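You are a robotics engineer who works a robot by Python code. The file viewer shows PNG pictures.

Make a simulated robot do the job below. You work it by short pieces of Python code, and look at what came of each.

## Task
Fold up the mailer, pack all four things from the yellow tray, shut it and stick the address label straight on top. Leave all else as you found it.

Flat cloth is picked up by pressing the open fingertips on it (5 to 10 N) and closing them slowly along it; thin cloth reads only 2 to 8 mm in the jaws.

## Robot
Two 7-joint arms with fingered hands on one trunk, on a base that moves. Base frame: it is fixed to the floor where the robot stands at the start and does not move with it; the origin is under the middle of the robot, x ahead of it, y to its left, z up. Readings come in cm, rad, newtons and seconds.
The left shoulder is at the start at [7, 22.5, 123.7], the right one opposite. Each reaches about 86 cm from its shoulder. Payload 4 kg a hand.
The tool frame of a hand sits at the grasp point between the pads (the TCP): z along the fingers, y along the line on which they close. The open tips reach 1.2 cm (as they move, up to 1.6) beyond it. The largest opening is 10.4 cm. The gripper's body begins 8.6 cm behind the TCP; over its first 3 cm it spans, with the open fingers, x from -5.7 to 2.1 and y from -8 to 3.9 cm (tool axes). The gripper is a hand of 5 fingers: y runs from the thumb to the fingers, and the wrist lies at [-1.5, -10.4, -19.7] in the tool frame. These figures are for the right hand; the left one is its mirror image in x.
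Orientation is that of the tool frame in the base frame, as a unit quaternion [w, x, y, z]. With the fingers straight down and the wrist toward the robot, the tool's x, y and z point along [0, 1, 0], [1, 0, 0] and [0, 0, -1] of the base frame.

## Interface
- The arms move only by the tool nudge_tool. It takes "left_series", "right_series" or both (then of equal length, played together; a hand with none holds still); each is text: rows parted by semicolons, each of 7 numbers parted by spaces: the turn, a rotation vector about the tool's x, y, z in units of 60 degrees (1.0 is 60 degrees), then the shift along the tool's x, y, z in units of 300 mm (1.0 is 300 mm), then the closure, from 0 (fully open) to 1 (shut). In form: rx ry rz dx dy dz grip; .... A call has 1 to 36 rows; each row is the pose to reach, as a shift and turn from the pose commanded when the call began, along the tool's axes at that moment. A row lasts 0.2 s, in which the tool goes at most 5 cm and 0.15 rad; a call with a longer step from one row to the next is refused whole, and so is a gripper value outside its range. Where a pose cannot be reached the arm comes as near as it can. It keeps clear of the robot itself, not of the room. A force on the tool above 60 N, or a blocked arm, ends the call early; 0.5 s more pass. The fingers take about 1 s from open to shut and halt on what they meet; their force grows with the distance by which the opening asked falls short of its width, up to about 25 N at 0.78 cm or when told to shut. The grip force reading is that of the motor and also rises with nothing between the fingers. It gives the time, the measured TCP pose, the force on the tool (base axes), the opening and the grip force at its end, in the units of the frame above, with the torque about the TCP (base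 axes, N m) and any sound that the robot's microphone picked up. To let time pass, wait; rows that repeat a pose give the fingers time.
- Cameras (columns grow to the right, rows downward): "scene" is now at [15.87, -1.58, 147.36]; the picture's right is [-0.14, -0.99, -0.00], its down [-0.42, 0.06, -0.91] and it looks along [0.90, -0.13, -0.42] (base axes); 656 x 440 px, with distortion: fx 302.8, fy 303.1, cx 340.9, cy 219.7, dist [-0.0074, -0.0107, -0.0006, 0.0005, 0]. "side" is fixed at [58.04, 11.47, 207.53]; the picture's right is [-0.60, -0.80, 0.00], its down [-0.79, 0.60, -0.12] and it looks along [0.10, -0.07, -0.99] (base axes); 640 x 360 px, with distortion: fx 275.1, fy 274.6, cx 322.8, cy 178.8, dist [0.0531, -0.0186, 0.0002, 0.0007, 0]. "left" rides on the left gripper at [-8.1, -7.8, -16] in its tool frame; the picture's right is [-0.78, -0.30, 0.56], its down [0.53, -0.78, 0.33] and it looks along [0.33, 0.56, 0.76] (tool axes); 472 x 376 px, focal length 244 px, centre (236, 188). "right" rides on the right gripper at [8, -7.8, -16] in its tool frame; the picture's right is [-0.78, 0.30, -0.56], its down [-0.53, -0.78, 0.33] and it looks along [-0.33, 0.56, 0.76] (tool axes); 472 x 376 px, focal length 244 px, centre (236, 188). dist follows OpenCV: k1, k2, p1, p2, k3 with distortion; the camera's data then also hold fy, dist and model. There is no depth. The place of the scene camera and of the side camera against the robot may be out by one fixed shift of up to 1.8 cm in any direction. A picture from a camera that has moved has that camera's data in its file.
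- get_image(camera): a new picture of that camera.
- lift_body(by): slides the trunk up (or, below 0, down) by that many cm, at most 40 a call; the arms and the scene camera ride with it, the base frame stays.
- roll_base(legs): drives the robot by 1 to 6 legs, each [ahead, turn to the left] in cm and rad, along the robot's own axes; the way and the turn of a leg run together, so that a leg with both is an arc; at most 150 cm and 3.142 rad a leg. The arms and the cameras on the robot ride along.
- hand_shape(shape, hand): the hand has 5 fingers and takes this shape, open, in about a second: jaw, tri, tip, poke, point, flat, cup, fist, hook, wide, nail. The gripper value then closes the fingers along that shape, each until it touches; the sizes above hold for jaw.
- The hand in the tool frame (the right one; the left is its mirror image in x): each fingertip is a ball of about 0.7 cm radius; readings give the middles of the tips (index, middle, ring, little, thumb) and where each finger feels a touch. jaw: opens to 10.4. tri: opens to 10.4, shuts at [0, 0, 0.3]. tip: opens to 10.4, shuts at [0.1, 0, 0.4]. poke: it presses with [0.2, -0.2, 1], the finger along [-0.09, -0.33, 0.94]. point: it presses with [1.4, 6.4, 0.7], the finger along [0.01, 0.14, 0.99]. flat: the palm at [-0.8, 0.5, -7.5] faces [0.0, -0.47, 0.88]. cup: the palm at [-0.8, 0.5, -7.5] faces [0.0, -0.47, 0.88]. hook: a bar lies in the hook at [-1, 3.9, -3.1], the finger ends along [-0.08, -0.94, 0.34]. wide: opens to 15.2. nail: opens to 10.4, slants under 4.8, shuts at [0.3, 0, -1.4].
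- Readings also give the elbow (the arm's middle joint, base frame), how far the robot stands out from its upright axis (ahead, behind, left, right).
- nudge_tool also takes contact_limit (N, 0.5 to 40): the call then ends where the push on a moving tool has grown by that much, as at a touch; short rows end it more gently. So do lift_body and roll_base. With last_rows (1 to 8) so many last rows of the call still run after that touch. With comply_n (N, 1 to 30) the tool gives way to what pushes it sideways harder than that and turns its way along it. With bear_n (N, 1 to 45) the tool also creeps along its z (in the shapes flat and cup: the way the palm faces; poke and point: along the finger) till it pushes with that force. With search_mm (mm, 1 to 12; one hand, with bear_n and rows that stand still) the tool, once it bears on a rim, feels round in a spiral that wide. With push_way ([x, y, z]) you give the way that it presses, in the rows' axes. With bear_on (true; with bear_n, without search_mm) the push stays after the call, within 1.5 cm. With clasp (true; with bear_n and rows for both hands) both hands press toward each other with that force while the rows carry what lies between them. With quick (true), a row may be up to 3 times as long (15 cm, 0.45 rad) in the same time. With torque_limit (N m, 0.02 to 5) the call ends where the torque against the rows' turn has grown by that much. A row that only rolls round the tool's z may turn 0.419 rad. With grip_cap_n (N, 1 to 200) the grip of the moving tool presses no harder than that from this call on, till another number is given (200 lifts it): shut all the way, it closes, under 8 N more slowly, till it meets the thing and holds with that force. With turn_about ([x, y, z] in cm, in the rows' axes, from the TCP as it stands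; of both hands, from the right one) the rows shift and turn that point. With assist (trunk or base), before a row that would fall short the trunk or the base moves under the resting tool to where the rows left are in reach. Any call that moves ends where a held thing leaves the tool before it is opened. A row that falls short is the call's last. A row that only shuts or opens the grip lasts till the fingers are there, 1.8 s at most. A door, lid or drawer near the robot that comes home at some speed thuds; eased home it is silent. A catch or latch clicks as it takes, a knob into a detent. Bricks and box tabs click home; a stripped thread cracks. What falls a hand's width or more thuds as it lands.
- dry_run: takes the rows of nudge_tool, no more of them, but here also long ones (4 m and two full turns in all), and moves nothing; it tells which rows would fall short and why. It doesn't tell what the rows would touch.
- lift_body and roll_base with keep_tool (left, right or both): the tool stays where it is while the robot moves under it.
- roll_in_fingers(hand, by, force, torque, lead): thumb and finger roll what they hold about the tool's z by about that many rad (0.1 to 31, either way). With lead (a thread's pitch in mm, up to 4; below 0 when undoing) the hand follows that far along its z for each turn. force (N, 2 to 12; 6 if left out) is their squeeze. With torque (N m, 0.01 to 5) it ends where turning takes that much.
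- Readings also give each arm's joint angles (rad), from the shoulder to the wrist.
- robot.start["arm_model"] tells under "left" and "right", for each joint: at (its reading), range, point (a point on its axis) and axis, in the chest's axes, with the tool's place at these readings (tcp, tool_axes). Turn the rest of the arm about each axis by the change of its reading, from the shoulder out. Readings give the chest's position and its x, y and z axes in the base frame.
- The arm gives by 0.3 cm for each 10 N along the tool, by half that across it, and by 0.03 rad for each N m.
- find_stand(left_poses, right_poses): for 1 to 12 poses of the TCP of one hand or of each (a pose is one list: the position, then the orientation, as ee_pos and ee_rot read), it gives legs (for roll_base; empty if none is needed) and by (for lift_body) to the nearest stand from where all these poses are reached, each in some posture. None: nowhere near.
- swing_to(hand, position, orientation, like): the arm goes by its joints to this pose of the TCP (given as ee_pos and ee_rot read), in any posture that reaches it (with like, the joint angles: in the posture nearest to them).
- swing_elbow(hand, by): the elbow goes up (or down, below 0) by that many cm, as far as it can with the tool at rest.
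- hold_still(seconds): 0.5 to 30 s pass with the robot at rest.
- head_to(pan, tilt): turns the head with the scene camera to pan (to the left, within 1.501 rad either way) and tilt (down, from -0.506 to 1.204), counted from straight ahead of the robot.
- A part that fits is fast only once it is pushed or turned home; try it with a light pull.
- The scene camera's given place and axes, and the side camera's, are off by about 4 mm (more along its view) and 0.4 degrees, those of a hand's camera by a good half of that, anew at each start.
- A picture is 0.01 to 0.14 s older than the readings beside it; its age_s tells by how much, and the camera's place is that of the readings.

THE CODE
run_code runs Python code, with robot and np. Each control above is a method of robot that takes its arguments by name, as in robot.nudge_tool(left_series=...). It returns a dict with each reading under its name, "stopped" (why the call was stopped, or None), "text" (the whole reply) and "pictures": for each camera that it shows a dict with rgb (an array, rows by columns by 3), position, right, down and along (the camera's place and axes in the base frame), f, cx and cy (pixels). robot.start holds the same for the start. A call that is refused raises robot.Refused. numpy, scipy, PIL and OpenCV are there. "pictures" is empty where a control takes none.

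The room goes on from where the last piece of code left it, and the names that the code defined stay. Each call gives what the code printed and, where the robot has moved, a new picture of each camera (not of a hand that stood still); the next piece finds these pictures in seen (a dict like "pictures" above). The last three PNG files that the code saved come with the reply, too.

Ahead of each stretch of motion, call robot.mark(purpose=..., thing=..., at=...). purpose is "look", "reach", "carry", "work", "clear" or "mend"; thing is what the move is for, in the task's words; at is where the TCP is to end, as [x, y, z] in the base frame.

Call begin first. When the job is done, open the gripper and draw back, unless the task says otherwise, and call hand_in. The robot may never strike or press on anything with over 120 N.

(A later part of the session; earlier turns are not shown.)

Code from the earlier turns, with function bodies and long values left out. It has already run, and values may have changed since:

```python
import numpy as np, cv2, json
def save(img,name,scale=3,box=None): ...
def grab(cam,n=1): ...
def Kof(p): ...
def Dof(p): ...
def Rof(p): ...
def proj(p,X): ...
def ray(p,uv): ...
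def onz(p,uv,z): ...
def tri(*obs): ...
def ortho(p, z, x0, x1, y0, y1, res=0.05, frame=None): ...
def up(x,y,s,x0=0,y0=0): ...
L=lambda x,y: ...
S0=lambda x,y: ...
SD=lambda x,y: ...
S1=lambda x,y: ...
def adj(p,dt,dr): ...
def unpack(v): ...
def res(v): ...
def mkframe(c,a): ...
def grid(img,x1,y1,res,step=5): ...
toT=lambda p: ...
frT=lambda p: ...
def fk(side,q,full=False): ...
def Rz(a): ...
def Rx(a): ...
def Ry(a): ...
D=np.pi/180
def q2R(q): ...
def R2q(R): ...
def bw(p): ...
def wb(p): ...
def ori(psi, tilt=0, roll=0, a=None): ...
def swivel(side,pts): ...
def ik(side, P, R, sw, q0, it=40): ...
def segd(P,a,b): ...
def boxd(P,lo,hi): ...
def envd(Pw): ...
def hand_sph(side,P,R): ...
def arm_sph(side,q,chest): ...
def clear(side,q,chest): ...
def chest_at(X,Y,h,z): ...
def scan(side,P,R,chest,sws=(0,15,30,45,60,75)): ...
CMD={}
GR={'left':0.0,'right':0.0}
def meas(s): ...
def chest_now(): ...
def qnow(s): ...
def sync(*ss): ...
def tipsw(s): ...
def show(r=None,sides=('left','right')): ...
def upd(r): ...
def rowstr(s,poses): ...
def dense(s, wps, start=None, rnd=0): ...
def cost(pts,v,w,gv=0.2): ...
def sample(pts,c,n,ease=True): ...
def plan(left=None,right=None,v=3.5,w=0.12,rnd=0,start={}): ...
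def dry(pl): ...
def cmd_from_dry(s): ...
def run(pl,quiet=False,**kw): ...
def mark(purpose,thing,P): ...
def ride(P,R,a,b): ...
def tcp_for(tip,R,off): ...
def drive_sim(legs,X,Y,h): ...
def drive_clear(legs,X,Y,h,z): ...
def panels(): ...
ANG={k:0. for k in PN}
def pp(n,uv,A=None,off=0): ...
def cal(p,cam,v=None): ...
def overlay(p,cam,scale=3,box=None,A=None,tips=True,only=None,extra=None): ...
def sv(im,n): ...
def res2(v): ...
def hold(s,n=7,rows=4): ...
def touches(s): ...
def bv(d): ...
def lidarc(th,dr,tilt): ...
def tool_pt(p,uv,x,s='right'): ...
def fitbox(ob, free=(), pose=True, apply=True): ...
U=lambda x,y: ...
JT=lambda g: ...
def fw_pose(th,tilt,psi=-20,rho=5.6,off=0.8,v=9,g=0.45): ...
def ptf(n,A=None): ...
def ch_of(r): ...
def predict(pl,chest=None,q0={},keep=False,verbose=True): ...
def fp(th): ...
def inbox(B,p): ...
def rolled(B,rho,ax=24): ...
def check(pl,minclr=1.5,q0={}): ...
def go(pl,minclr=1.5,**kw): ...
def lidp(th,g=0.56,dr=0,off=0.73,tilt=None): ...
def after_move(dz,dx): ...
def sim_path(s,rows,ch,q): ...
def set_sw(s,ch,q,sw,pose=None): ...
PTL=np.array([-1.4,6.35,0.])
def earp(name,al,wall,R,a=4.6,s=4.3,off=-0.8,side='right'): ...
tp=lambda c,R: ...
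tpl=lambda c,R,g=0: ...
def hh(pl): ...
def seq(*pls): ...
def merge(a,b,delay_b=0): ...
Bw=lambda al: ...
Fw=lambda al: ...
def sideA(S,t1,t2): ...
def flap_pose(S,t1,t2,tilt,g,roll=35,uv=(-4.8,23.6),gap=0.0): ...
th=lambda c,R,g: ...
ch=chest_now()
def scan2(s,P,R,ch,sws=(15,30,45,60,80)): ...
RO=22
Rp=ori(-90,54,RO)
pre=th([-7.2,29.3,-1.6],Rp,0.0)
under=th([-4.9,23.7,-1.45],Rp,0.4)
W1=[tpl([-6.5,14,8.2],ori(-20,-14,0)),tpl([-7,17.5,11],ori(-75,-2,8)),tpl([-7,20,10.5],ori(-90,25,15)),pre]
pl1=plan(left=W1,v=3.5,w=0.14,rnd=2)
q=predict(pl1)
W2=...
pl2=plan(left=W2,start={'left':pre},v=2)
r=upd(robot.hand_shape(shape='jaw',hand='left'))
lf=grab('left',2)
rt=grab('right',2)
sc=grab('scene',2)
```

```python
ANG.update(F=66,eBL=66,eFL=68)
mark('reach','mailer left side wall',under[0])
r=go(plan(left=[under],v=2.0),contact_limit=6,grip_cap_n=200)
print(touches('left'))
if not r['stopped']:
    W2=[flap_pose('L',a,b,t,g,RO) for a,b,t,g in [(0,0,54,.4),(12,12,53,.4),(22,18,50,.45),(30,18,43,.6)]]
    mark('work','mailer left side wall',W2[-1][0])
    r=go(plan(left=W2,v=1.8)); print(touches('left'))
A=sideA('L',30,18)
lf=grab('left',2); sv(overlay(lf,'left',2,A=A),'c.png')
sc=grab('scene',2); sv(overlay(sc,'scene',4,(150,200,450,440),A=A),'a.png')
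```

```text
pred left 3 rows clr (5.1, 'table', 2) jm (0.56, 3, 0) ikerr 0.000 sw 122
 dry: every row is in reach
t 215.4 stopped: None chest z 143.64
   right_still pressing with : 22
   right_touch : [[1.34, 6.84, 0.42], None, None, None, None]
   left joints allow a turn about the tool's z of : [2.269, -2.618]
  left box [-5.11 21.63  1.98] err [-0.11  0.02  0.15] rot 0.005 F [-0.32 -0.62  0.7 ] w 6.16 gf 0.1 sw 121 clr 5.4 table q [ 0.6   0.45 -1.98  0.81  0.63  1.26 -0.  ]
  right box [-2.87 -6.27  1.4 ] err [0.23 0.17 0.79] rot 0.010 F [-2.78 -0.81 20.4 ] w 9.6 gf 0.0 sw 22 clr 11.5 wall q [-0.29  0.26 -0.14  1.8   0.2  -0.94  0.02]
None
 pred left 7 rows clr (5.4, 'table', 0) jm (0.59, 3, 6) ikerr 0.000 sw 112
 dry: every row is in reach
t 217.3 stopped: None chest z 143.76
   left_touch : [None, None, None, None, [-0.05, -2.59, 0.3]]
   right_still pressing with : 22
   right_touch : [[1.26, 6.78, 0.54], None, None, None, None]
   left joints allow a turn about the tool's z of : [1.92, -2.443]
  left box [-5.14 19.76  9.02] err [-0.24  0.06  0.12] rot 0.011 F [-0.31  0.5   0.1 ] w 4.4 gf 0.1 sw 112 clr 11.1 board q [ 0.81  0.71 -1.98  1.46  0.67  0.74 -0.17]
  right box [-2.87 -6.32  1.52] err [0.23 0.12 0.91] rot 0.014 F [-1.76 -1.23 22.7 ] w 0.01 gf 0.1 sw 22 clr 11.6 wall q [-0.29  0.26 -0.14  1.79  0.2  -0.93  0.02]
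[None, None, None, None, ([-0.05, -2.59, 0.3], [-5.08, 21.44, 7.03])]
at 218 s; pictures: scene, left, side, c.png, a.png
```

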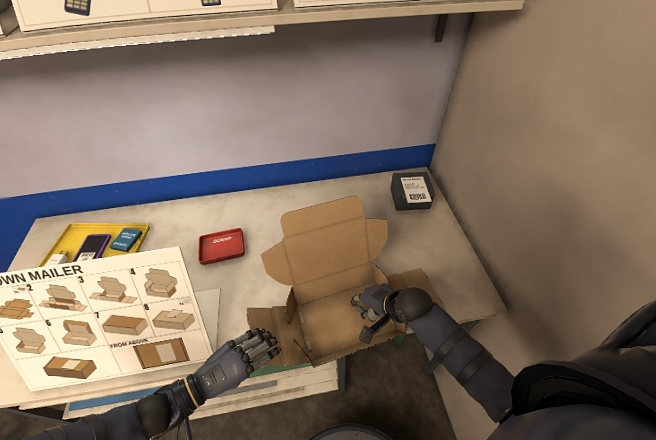

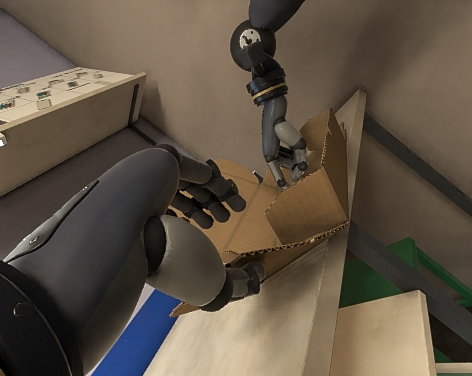

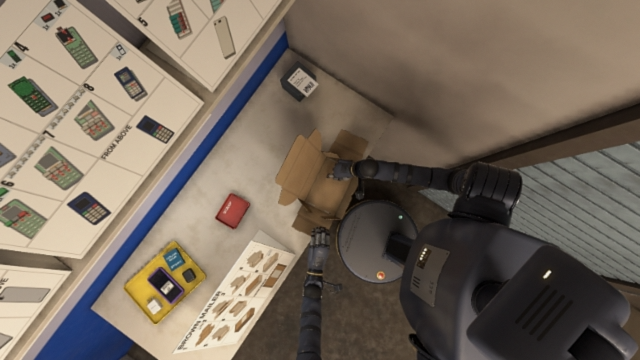

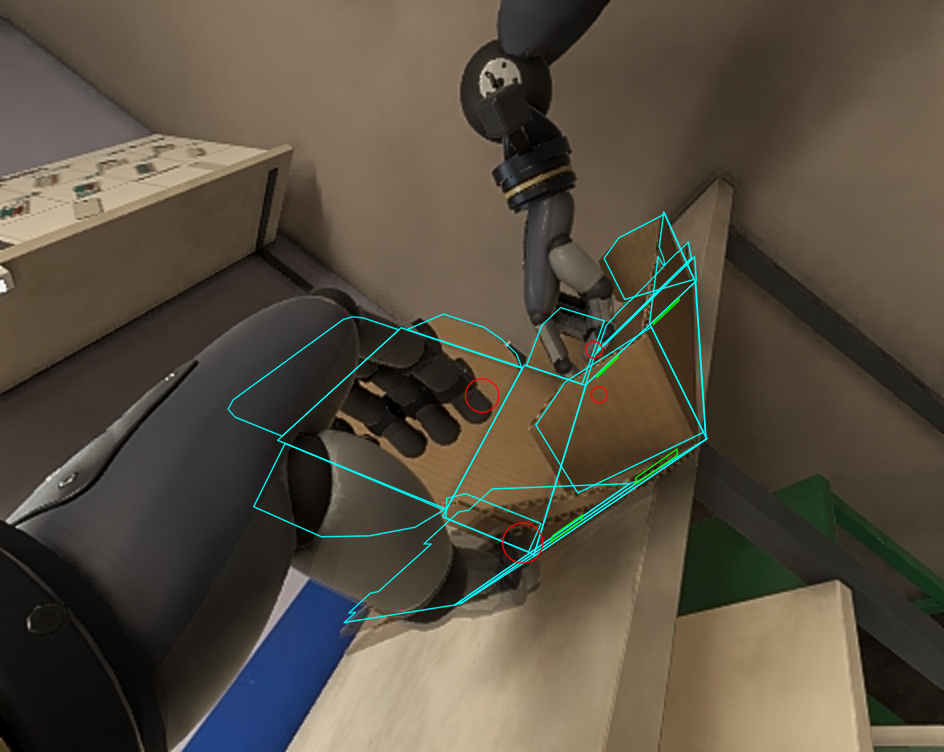

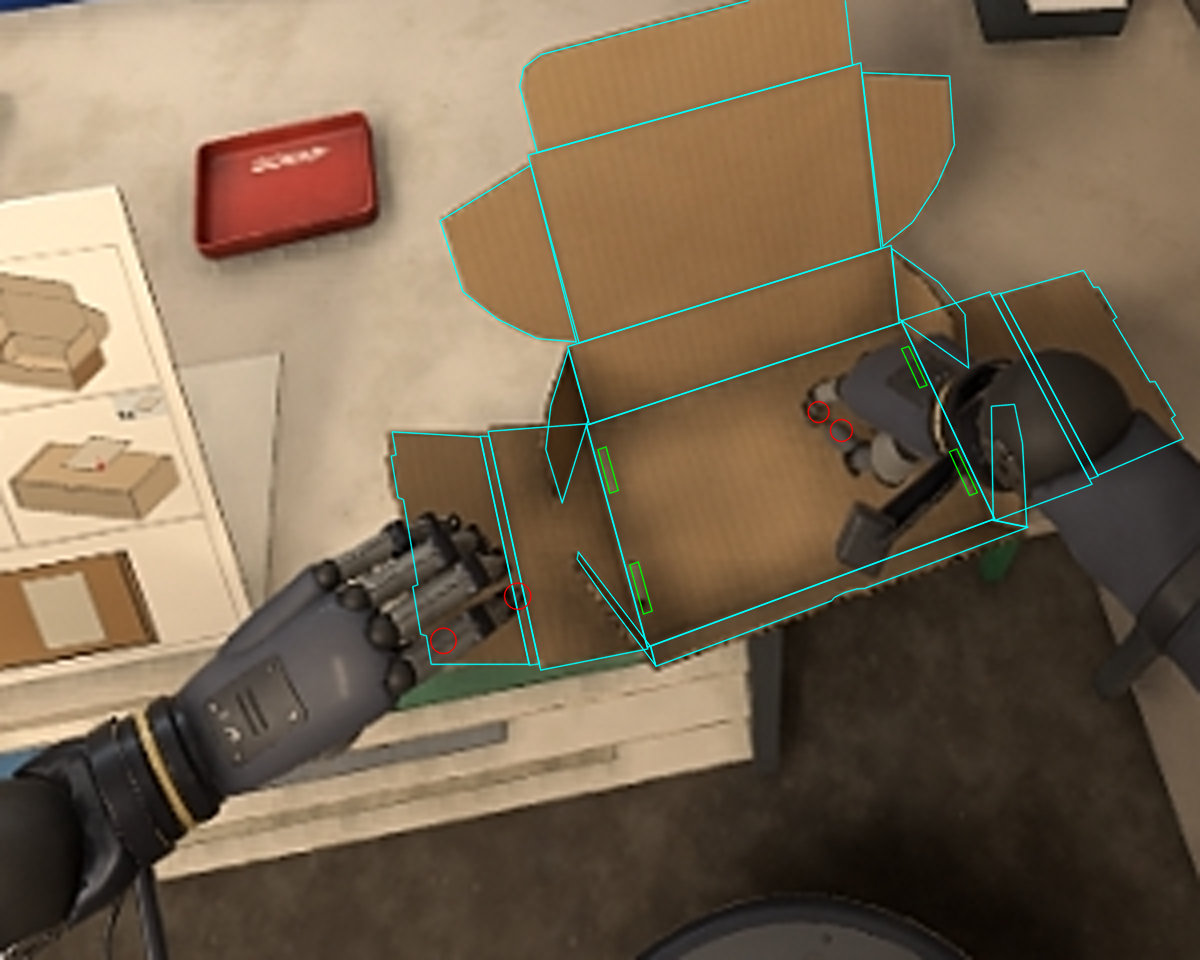

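```python
w1=flap_pose('L',38,9,42,0.85,RO); w2=flap_pose('L',39,9,42,1.0,RO)
pl=plan(left=[w1,w2],v=1.2); pl['left']+= [w2]*2
mark('work','mailer left side wall',w2[0])
r=go(pl); print(touches('left'))
W3=[flap_pose('L',a,b,t,1,RO) for a,b,t in [(47,14,29),(52,26,11),(52,38,-1),(51,50,-10),(45,68,-17),(36,86,-22)]]
pl=plan(left=W3,v=0.9,w=0.1); hh(pl)
mark('work','mailer left side wall',W3[-1][0])
r=go(pl); print(touches('left'))
A=sideA('L',36,86)
lf=grab('left',2); sv(overlay(lf,'left',2,A=A),'c.png')
rt=grab('right',2); sv(overlay(rt,'right',2,A=A),'b.png')
sc=grab('scene',2); sv(overlay(sc,'scene',4,(150,200,450,440),A=A),'a.png')
```

```text
pred left 4 rows clr (10.4, 'board', 1) jm (0.57, 3, 3) ikerr 0.000 sw 114
 dry: every row is in reach
t 219.7 stopped: None chest z 143.76
   left_mean force : [-0.25, 0.36, -0.84]
   left_touch : [None, None, None, None, [0.13, -2.31, 0.21]]
   right_mean force : [-1.92, -2.48, 22.3]
   right_still pressing with : 22
   right_touch : [[1.31, 6.78, 0.52], None, None, None, None]
   left joints allow a turn about the tool's z of : [1.92, -2.443]
  left box [-5.04 20.77  8.51] err [-0.15  0.22  0.09] rot 0.009 F [ 0.55  0.62 -0.9 ] w 2.44 gf 0.0 sw 114 clr 10.6 board q [ 0.81  0.72 -1.99  1.45  0.66  0.74 -0.17]
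  right box [-2.87 -6.33  1.5 ] err [0.24 0.11 0.89] rot 0.014 F [-2.81 -2.82 22.1 ] w 9.6 gf 0.1 sw 22 clr 11.6 wall q [-0.29  0.26 -0.14  1.79  0.2  -0.93  0.02]
[None, None, None, None, ([0.13, -2.31, 0.21], [-4.85, 22.38, 6.84])]
 hand-hand (6.9, 13, (np.int64(9), np.int64(5)))
 pred left 14 rows clr (10.8, 'board', 0) jm (0.58, 3, 0) ikerr 0.000 sw 61
 dry: every row is in reach
t 223.8 stopped: None chest z 143.78
   left_touch : [[-0.66, -0.62, 0.28], [0.88, -0.77, 0.12], [2.67, -0.86, -0.17], None, [-0.15, -0.99, 0.05]]
   right_still pressing with : 22
   right_touch : [[1.24, 6.89, 0.5], None, None, None, None]
   left joints allow a turn about the tool's z of : [2.094, -2.269]
  left box [-4.97 14.97  9.25] err [-0.08  0.24  0.26] rot 0.010 F [-0.11  1.75  1.1 ] w 0.0 gf 25.1 sw 61 clr 18.9 board q [ 0.71  0.37 -1.56  1.82  0.43 -1.16 -0.28]
  right box [-2.87 -6.32  1.48] err [0.23 0.12 0.87] rot 0.014 F [-2.34 -1.26 21.1 ] w 9.6 gf 0.0 sw 22 clr 11.7 wall q [-0.29  0.26 -0.14  1.79  0.2  -0.93  0.02]
[([-0.66, -0.62, 0.28], [-5.48, 15.73, 9.01]), ([0.88, -0.77, 0.12], [-4.12, 15.61, 9.74]), ([2.67, -0.86, -0.17], [-2.57, 15.36, 10.65]), None, ([-0.15, -0.99, 0.05], [-5.1, 15.93, 9.53])]
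at 224 s; pictures: scene, left, side, c.png, b.png, a.png
```

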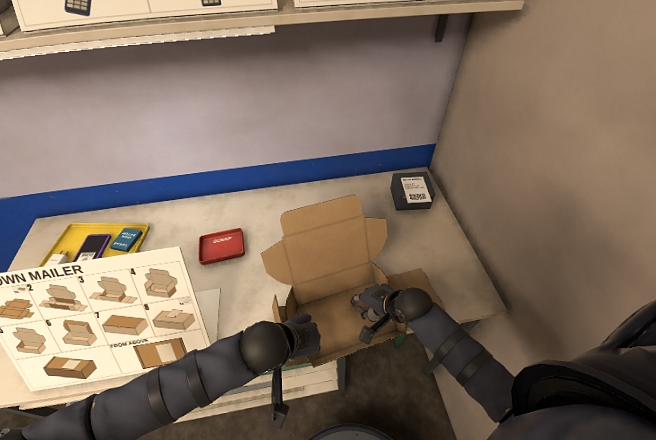

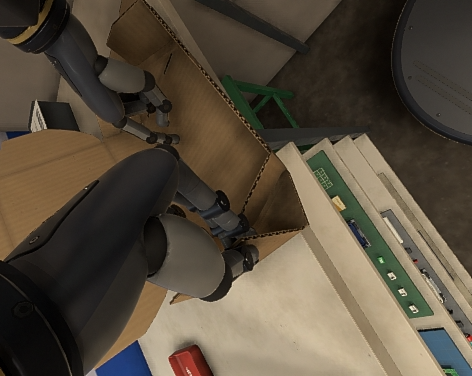

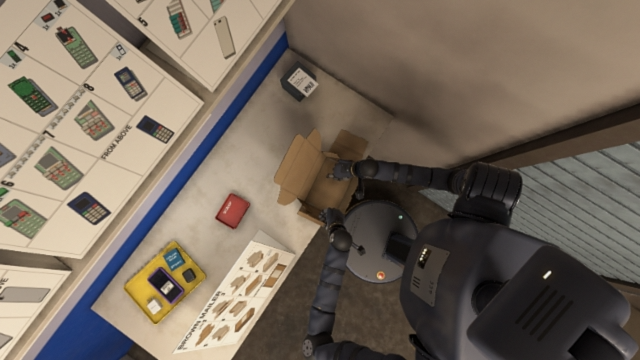

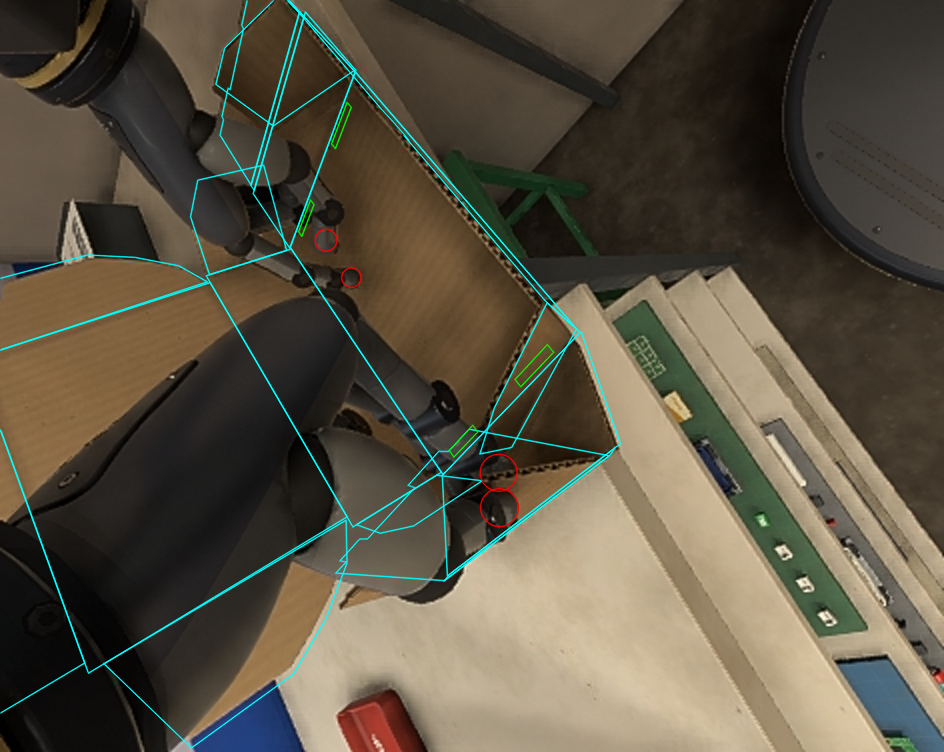

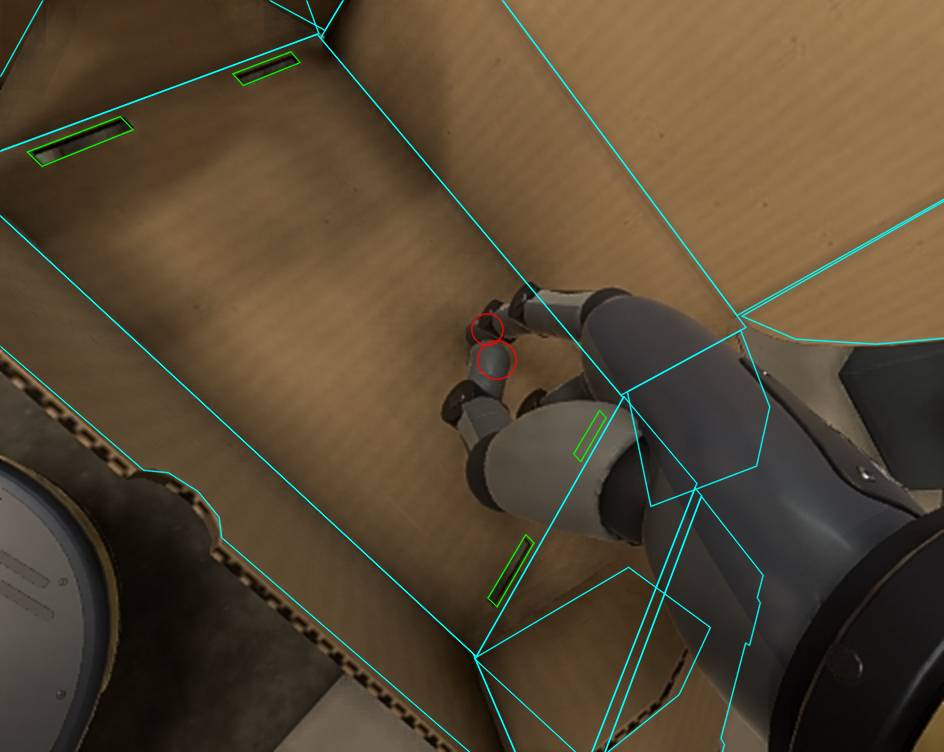

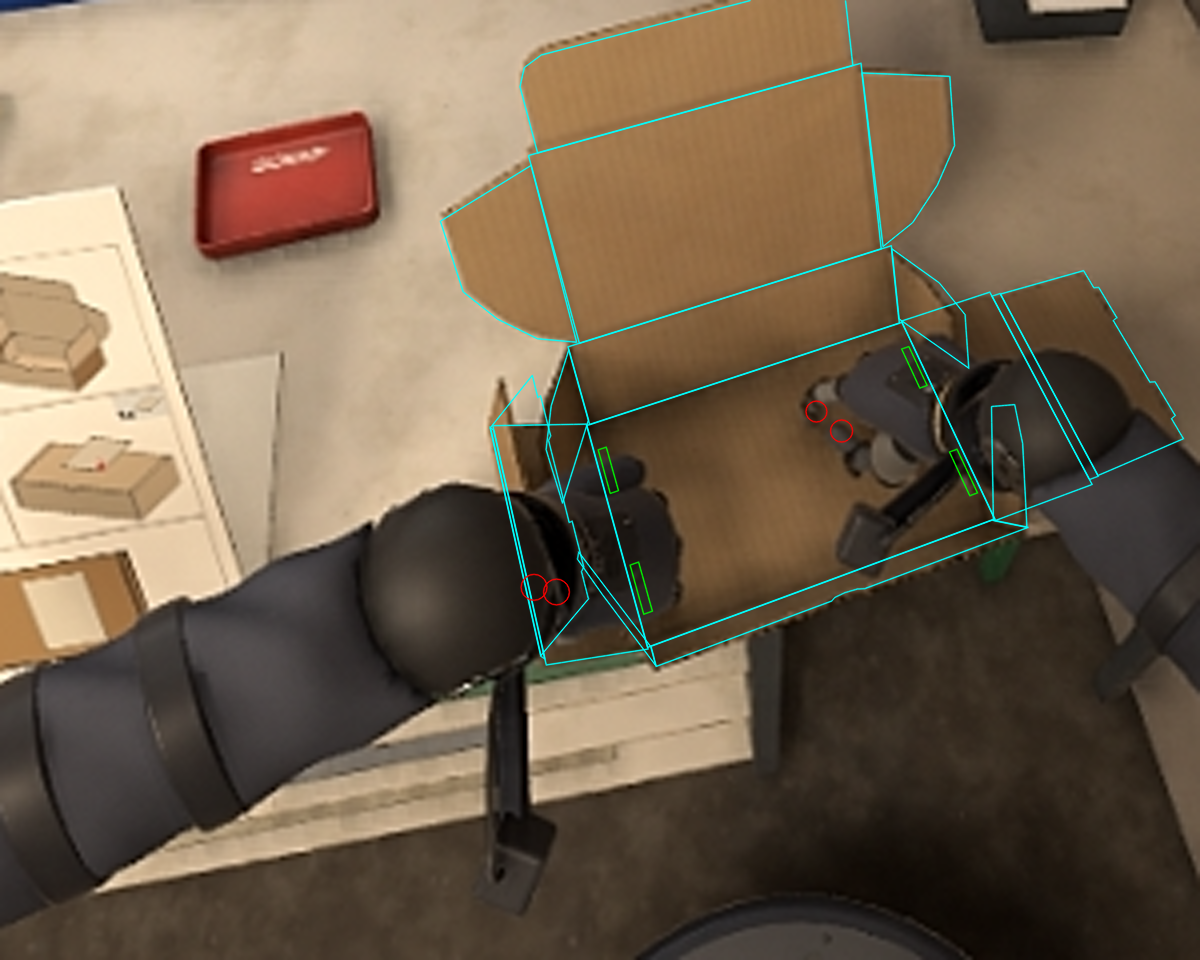

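```python
JFg=lambda g,side='left': np.array([1.05 if side=='left' else -1.05,5.9-5.2*g,0.4])
def fpose(S,c,tilt,g,roll=4):
    sg=1 if S=='L' else -1; R=ori(-90*sg,tilt,roll*sg)
    return (tcp_for(c,R,JFg(g,'left' if S=='L' else 'right')),R,g)
def roll_pose(S,t1,t2,tilt,g=None,s=4.8,u=0.3,gap=0.0,tgap=0.0):
    sg=1 if S=='L' else -1; A=sideA(S,t1,t2)
    c=pp('i'+S,(u,sg*(19.1+s)),A,-(0.8+gap))[0]
    if g is None:
        # thumb on the outer face of the outer wall
        n=np.array([np.sin(t1*D),-np.cos(t1*D)]); d=np.array([np.cos(tilt*D),-np.sin(tilt*D)])
        L=(0.8+tgap-(np.array([sg*c[1],c[2]])-[11.5,0.1])@n)/(d@n); g=float(np.clip((11.85-L)/10.37,0,1))
    return fpose(S,c,tilt,g)
P0,R0_=CMD['left']
f0=wb(P0+R0_@JFg(1)); print(f0)
WA=[fpose('L',f0+[0,0.3,0.5],-16,0.6,20),fpose('L',f0+[0.8,1.5,3.6],-4,0.45,16),fpose('L',[-1.0,20.0,13.0],14,0.45,9),fpose('L',[0.3,21.8,10.0],24,0.45)]
WB=[roll_pose('L',*a) for a in [(30,44,25,.45),(48,54,25,.45),(63,68,25,.45),(75,82,25,.45),(83,92,24,.47)]]
WC=[roll_pose('L',*a) for a in [(86,105,20),(88,125,10),(89,145,2),(90,165,0),(90,180,0)]]
for w in WA+WB+WC: print(wb(w[0]+w[1]@JFg(w[2])),wb(w[0]+w[1]@JT(w[2])),round(w[2],2))
pl=plan(left=WA+WB+WC,v=2); predict(pl); hh(pl)
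pl=plan(left=WA[:1],v=1); pl['left']+=[WA[0]]*2
pl['left']+=plan(left=WA[1:],v=2.2,rnd=1.0,start={'left':WA[0]})['left']
mark('reach','mailer left inner wall',WA[-1][0])
r=go(pl)
A=sideA('L',30,44)
lf=grab('left',2); sv(overlay(lf,'left',2,A=A),'c.png')
sc=grab('scene',2); sv(overlay(sc,'scene',4,(150,200,450,440),A=A),'a.png')
```

```text
[-3.77 14.07  8.74]
[-3.77 14.37  9.24] [-4.81 19.84 10.59] 0.6
[-2.97 15.57 12.34] [-4.02 22.75 12.7 ] 0.45
[-1. 20. 13.] [-2.06 26.97 11.25] 0.45
[ 0.3 21.8 10. ] [-0.76 28.39  7.15] 0.45
[ 0.3  20.01  8.48] [-0.76 26.55  5.51] 0.45
[ 0.3  16.1  10.75] [-0.76 22.65  7.79] 0.45
[ 0.3  12.03 11.09] [-0.76 18.57  8.12] 0.45
[ 0.3   8.91 10.01] [-0.76 15.45  7.04] 0.45
[0.3  7.23 8.72] [-0.76 13.63  5.95] 0.47
[0.3  6.63 7.33] [-0.76 12.68  5.21] 0.52
[0.3  6.72 5.42] [-0.76 12.46  4.49] 0.58
[0.3  7.54 3.84] [-0.76 12.37  3.75] 0.68
[0.3  8.84 2.71] [-0.76 12.3   2.78] 0.81
[ 0.3  10.05  2.25] [-0.76 12.3   2.33] 0.93
 pred left 23 rows clr (5.1, 'board', 9) jmargin (0.47, 3, 21) ikerr 0.001 sw 102 [ 1.07  0.22 -2.09  1.3   1.64 -0.28 -0.74]
 hand-hand (7.4, 0, (np.int64(9), np.int64(5)))
 pred left 13 rows clr (5.4, 'board', 12) jm (0.59, 4, 6) ikerr 0.001 sw 82
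 dry: every row is in reach
t 226.9 stopped: None chest z 143.79
   right_still pressing with : 22
   right_touch : [[1.34, 6.79, 0.52], None, None, None, None]
   left joints allow a turn about the tool's z of : [2.269, -1.571]
  left box [-0.92 25.16  9.  ] err [-0.15 -0.02  0.15] rot 0.004 F [ 0.93 -0.37  0.5 ] w 5.67 gf 0.1 sw 80 clr 5.7 board q [ 0.58  0.73 -1.22  1.41  2.2  -0.78 -1.8 ]
  right box [-2.85 -6.34  1.51] err [0.26 0.1  0.9 ] rot 0.014 F [-3.07 -1.79 21.5 ] w 0.0 gf 0.1 sw 22 clr 11.6 wall q [-0.29  0.26 -0.14  1.79  0.2  -0.93  0.02]
at 227 s; pictures: scene, right, left, side, c.png, a.png
```

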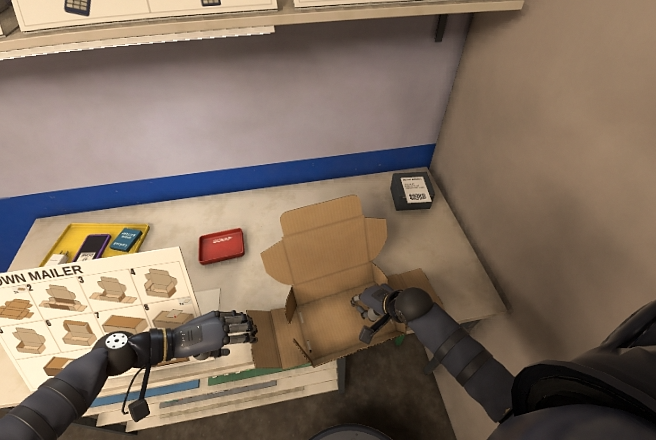

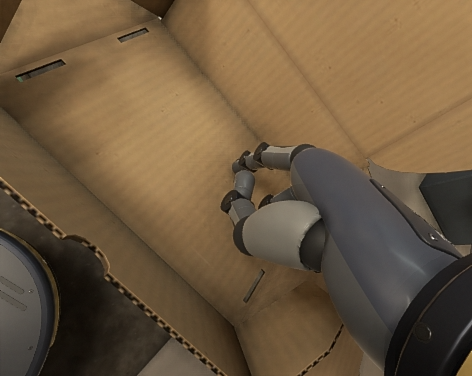

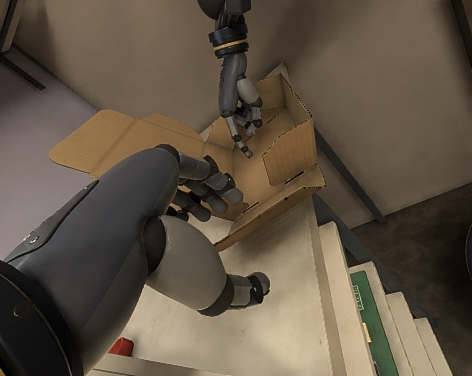

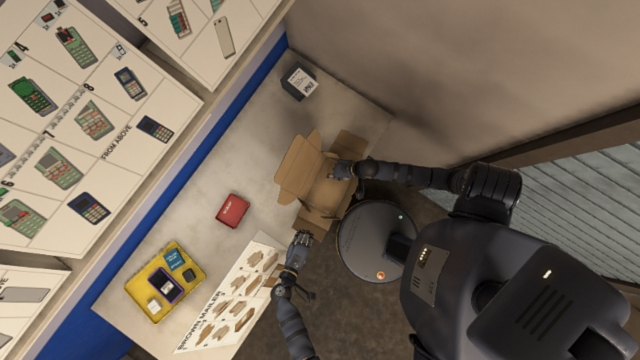

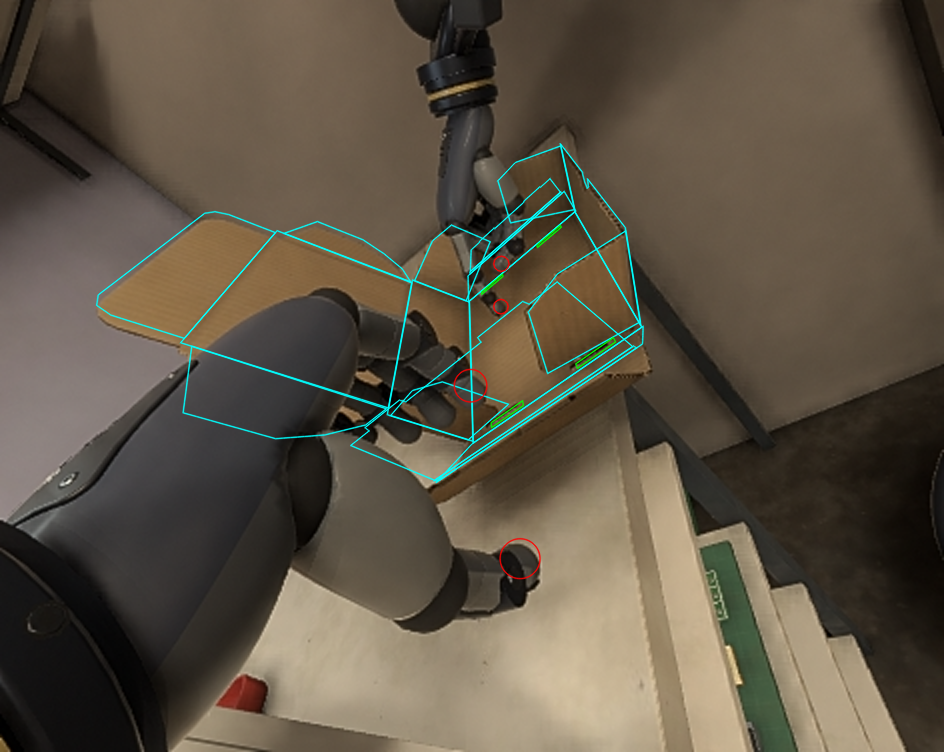

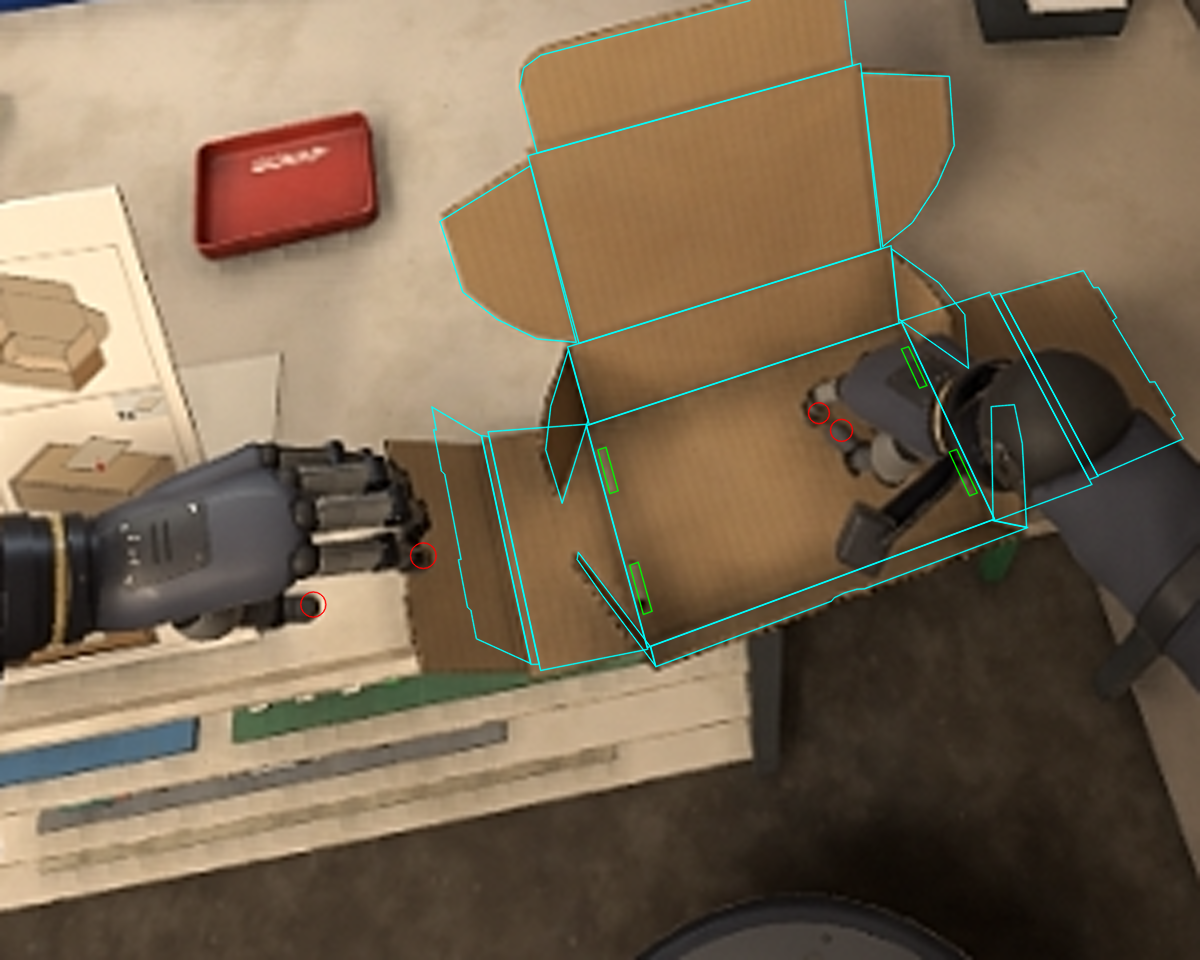

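```python
V=lambda x,y:up(x,y,4,150,200)
ANG.update(oL=25,sL=10,iL=10)
ob=[(sc,'scene','iL',(6.8,25.7),V(385,441)),(sc,'scene','iL',(-6.8,25.7),V(421,672)),(lf,'left','iL',(-6.8,25.7),up(651,373,2)),(lf,'left','oL',(-7.5,18.45),up(644,346,2))]
fitbox(ob,free=('oL','sL+iL'),pose=False)
sv(overlay(lf,'left',4,(180,100,380,300)),'c.png'); sv(overlay(sc,'scene',4,(150,200,450,440)),'a.png')
print(pp('iL',(0,25.7)),pp('iL',(0,23.9)))
```

```text
centre [65.48  2.71] T [ 62.84 -18.59] ang T 8.53 shift [-0. -0.] {'oL': np.float64(27.9), 'sL+iL': np.float64(4.2)} res [[-1.1, 1.2], [-0.8, 1.1], [-17.4, 0.2], [-0.0, 0.2]]
[[ 0.   23.52  7.59]] [[ 0.   22.07  6.53]]
at 227 s; pictures: c.png, a.png
```

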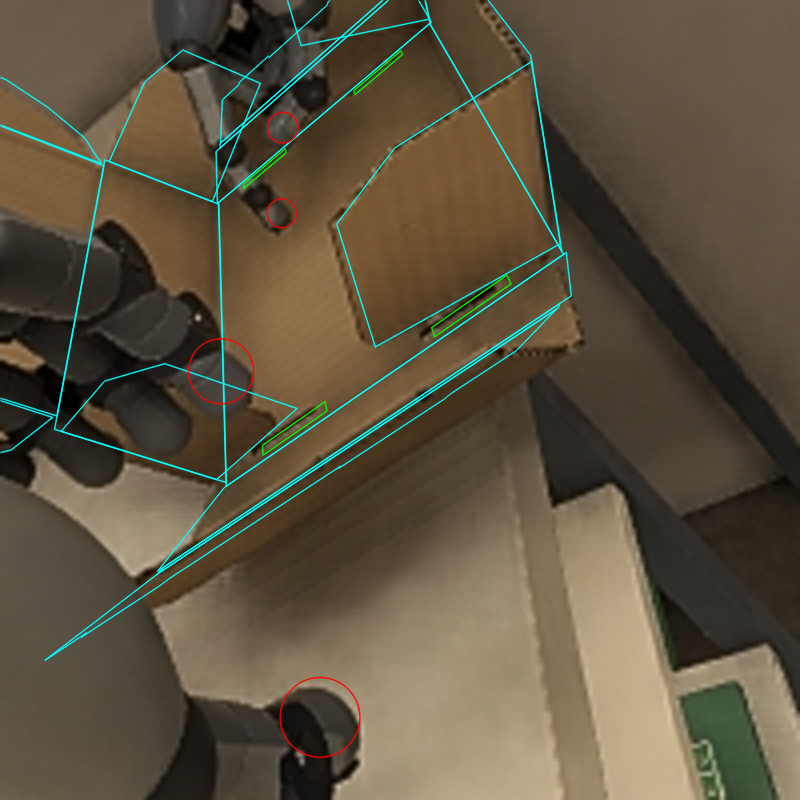

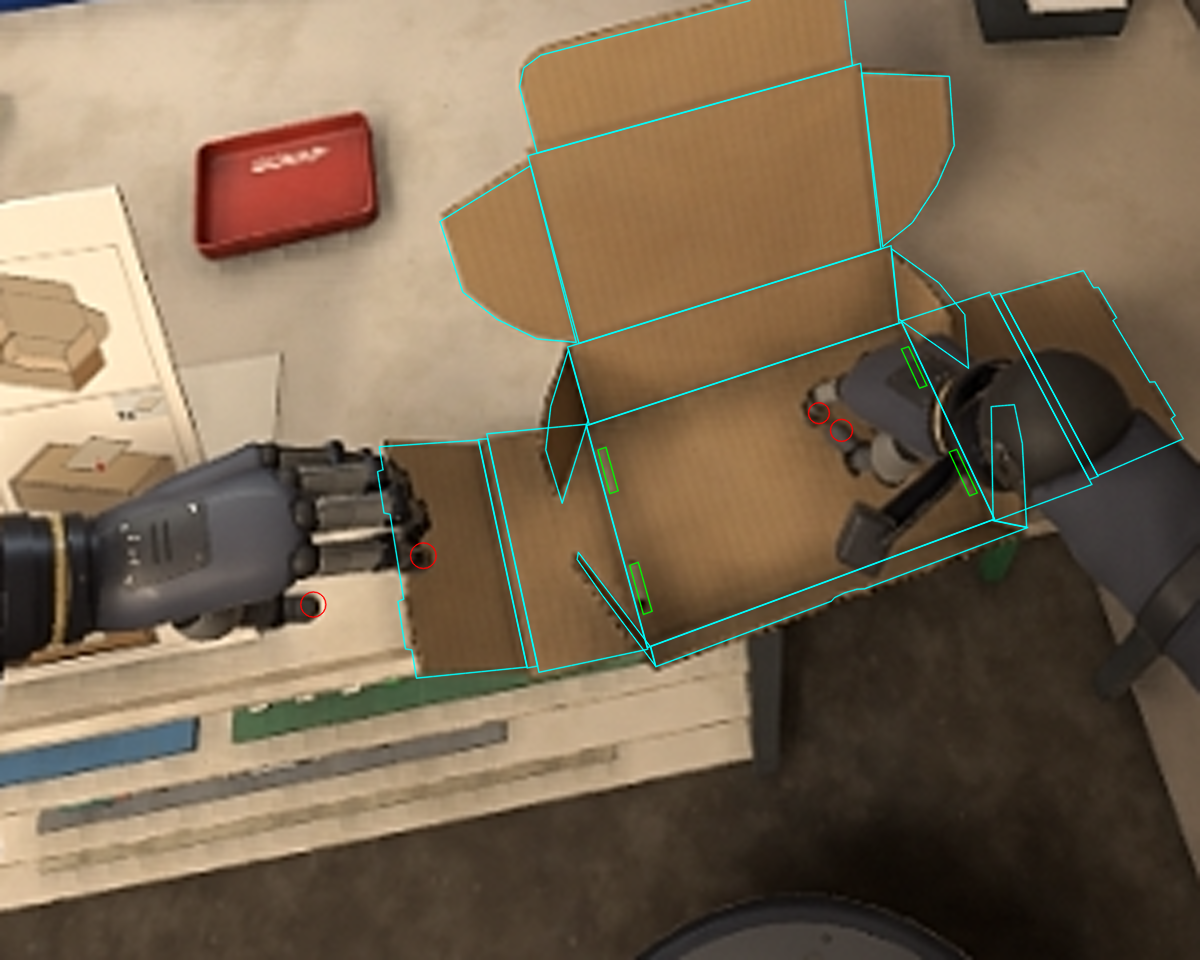

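```python
Wc=lambda x,y:up(x,y,4,180,100)
ob=[(sc,'scene','iL',(6.8,25.7),V(385,441)),(sc,'scene','iL',(-6.8,25.7),V(421,672)),(lf,'left','iL',(-6.8,25.7),Wc(497,352)),(lf,'left','oL',(-7.5,18.45),Wc(583,343)),(lf,'left','oL',(7.5,18.45),Wc(152,607))]
fitbox(ob,free=('oL','sL+iL'),pose=False)
sv(overlay(lf,'left',4,(180,100,380,300)),'c.png')
print(pp('iL',(0,25.7)),pp('iL',(0,23.9)))
```

```text
centre [65.48  2.71] T [ 62.85 -18.58] ang T 8.51 shift [0. 0.] {'oL': np.float64(19.3), 'sL+iL': np.float64(12.9)} res [[0.1, 1.2], [0.5, 0.9], [4.5, -1.4], [2.3, -4.5], [6.3, -3.6]]
[[ 0.   23.28  7.41]] [[ 0.   22.    6.13]]
at 227 s; pictures: c.png
```

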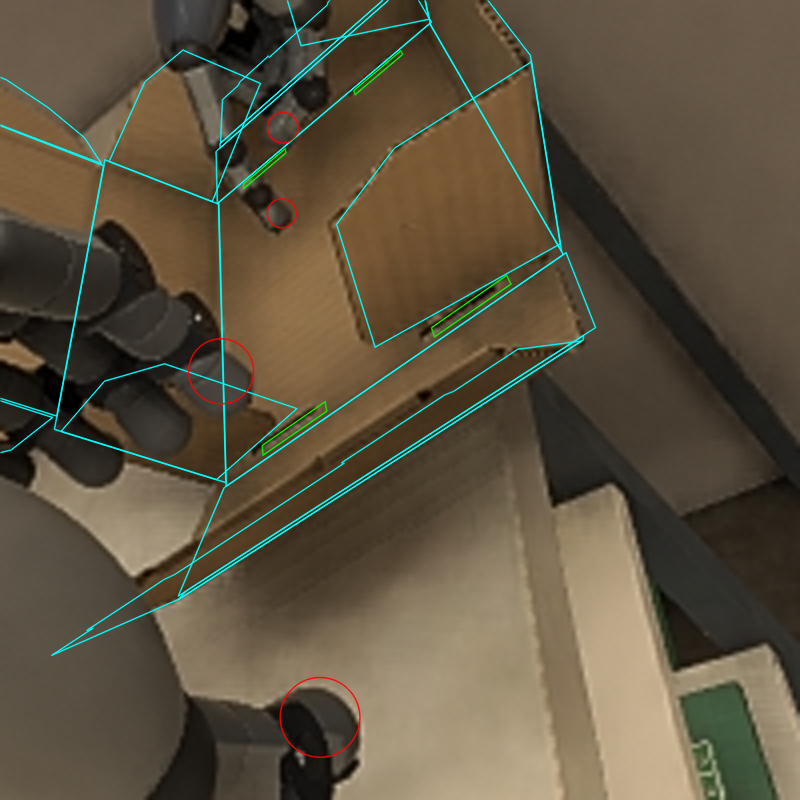

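```python
def roll_pose(S,t1,t2,tilt,g=None,s=4.8,u=0.3,gap=0.0,tgap=0.0,roll=4):
    sg=1 if S=='L' else -1; A=sideA(S,t1,t2)
    c=pp('i'+S,(u,sg*(19.1+s)),A,-(0.8+gap))[0]
    if g is None:
        n=np.array([np.sin(t1*D),-np.cos(t1*D)]); d=np.array([np.cos(tilt*D),-np.sin(tilt*D)])
        L=(0.8+tgap-(np.array([sg*c[1],c[2]])-[11.5,0.1])@n)/(d@n); g=float(np.clip((11.85-L)/10.37,0,1))
    return fpose(S,c,tilt,g,roll)
WA=[fpose('L',[-0.6,25.2,9.4],30,0.55,12),fpose('L',[-0.8,25.2,6.0],33,0.55,14)]
WB=[fpose('L',[-0.8,23.4,6.3],33,0.55,14)]+[roll_pose('L',a,b,t,g,u=u,roll=ro,gap=gp) for a,b,t,g,u,ro,gp in [(35,40,31,.5,-0.6,12,0.2),(50,55,28,.45,-0.3,9,0),(63,68,25,.45,0,6,0),(75,82,25,.45,0.3,4,0),(83,88,24,.46,0.3,4,0)]]
for w in WA+WB: print(wb(w[0]+w[1]@JFg(w[2])),wb(w[0]+w[1]@JT(w[2])),round(w[2],2))
mark('reach','mailer left inner wall',WA[-1][0])
pl=plan(left=WA,v=1.8,rnd=0.8); r=go(pl,quiet=True)
mark('work','mailer left inner wall',WB[-1][0])
pl=plan(left=WB,v=1.3); hh(pl); r=go(pl); print(touches('left'))
A=sideA('L',83,88)
lf=grab('left',2); sv(overlay(lf,'left',2,A=A),'c.png')
rt=grab('right',2); sv(overlay(rt,'right',2,A=A),'b.png')
sc=grab('scene',2); sv(overlay(sc,'scene',4,(150,200,450,440),A=A),'a.png')
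```

```text
[-0.6 25.2  9.4] [-1.66 30.49  6.26] 0.55
[-0.8 25.2  6. ] [-1.86 30.3   2.56] 0.55
[-0.8 23.4  6.3] [-1.86 28.5   2.86] 0.55
[-0.6  19.77  9.  ] [-1.66 25.45  5.5 ] 0.5
[-0.3  15.64 10.9 ] [-1.36 21.97  7.52] 0.45
[ 0.   12.03 11.09] [-1.06 18.56  8.08] 0.45
[ 0.3   8.91 10.01] [-0.76 15.45  7.04] 0.45
[0.3  7.34 9.06] [-0.76 13.84  6.25] 0.46
 pred left 4 rows clr (4.3, 'board', 3) jm (0.44, 5, 3) ikerr 0.000 sw 76
 dry: every row is in reach
 hand-hand (11.4, 16, (np.int64(9), np.int64(5)))
 pred left 17 rows clr (4.4, 'board', 0) jm (0.45, 5, 0) ikerr 0.001 sw 71
 dry: every row is in reach
t 232.1 stopped: None chest z 143.76
   left_touch : [[-0.95, 4.01, 1.22], None, None, None, None]
   right_still pressing with : 22
   right_touch : [[1.22, 6.89, 0.45], None, None, None, None]
   left joints allow a turn about the tool's z of : [2.793, -1.222]
  left box [-0.89 10.66  8.27] err [-0.12 -0.02  0.34] rot 0.015 F [-0.76 -0.17  4.4 ] w 5.73 gf 0.1 sw 71 clr 7.1 board q [ 0.68  0.46 -1.43  1.37  2.08 -0.53 -1.59]
  right box [-2.89 -6.33  1.49] err [0.22 0.11 0.88] rot 0.014 F [-2.44 -1.44 21.  ] w 9.59 gf 0.1 sw 22 clr 11.6 wall q [-0.29  0.26 -0.14  1.79  0.2  -0.93  0.02]
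[([-0.95, 4.01, 1.22], [-1.74, 6.48, 8.79]), None, None, None, None]
at 232 s; pictures: scene, right, left, side, c.png, b.png, a.png
```

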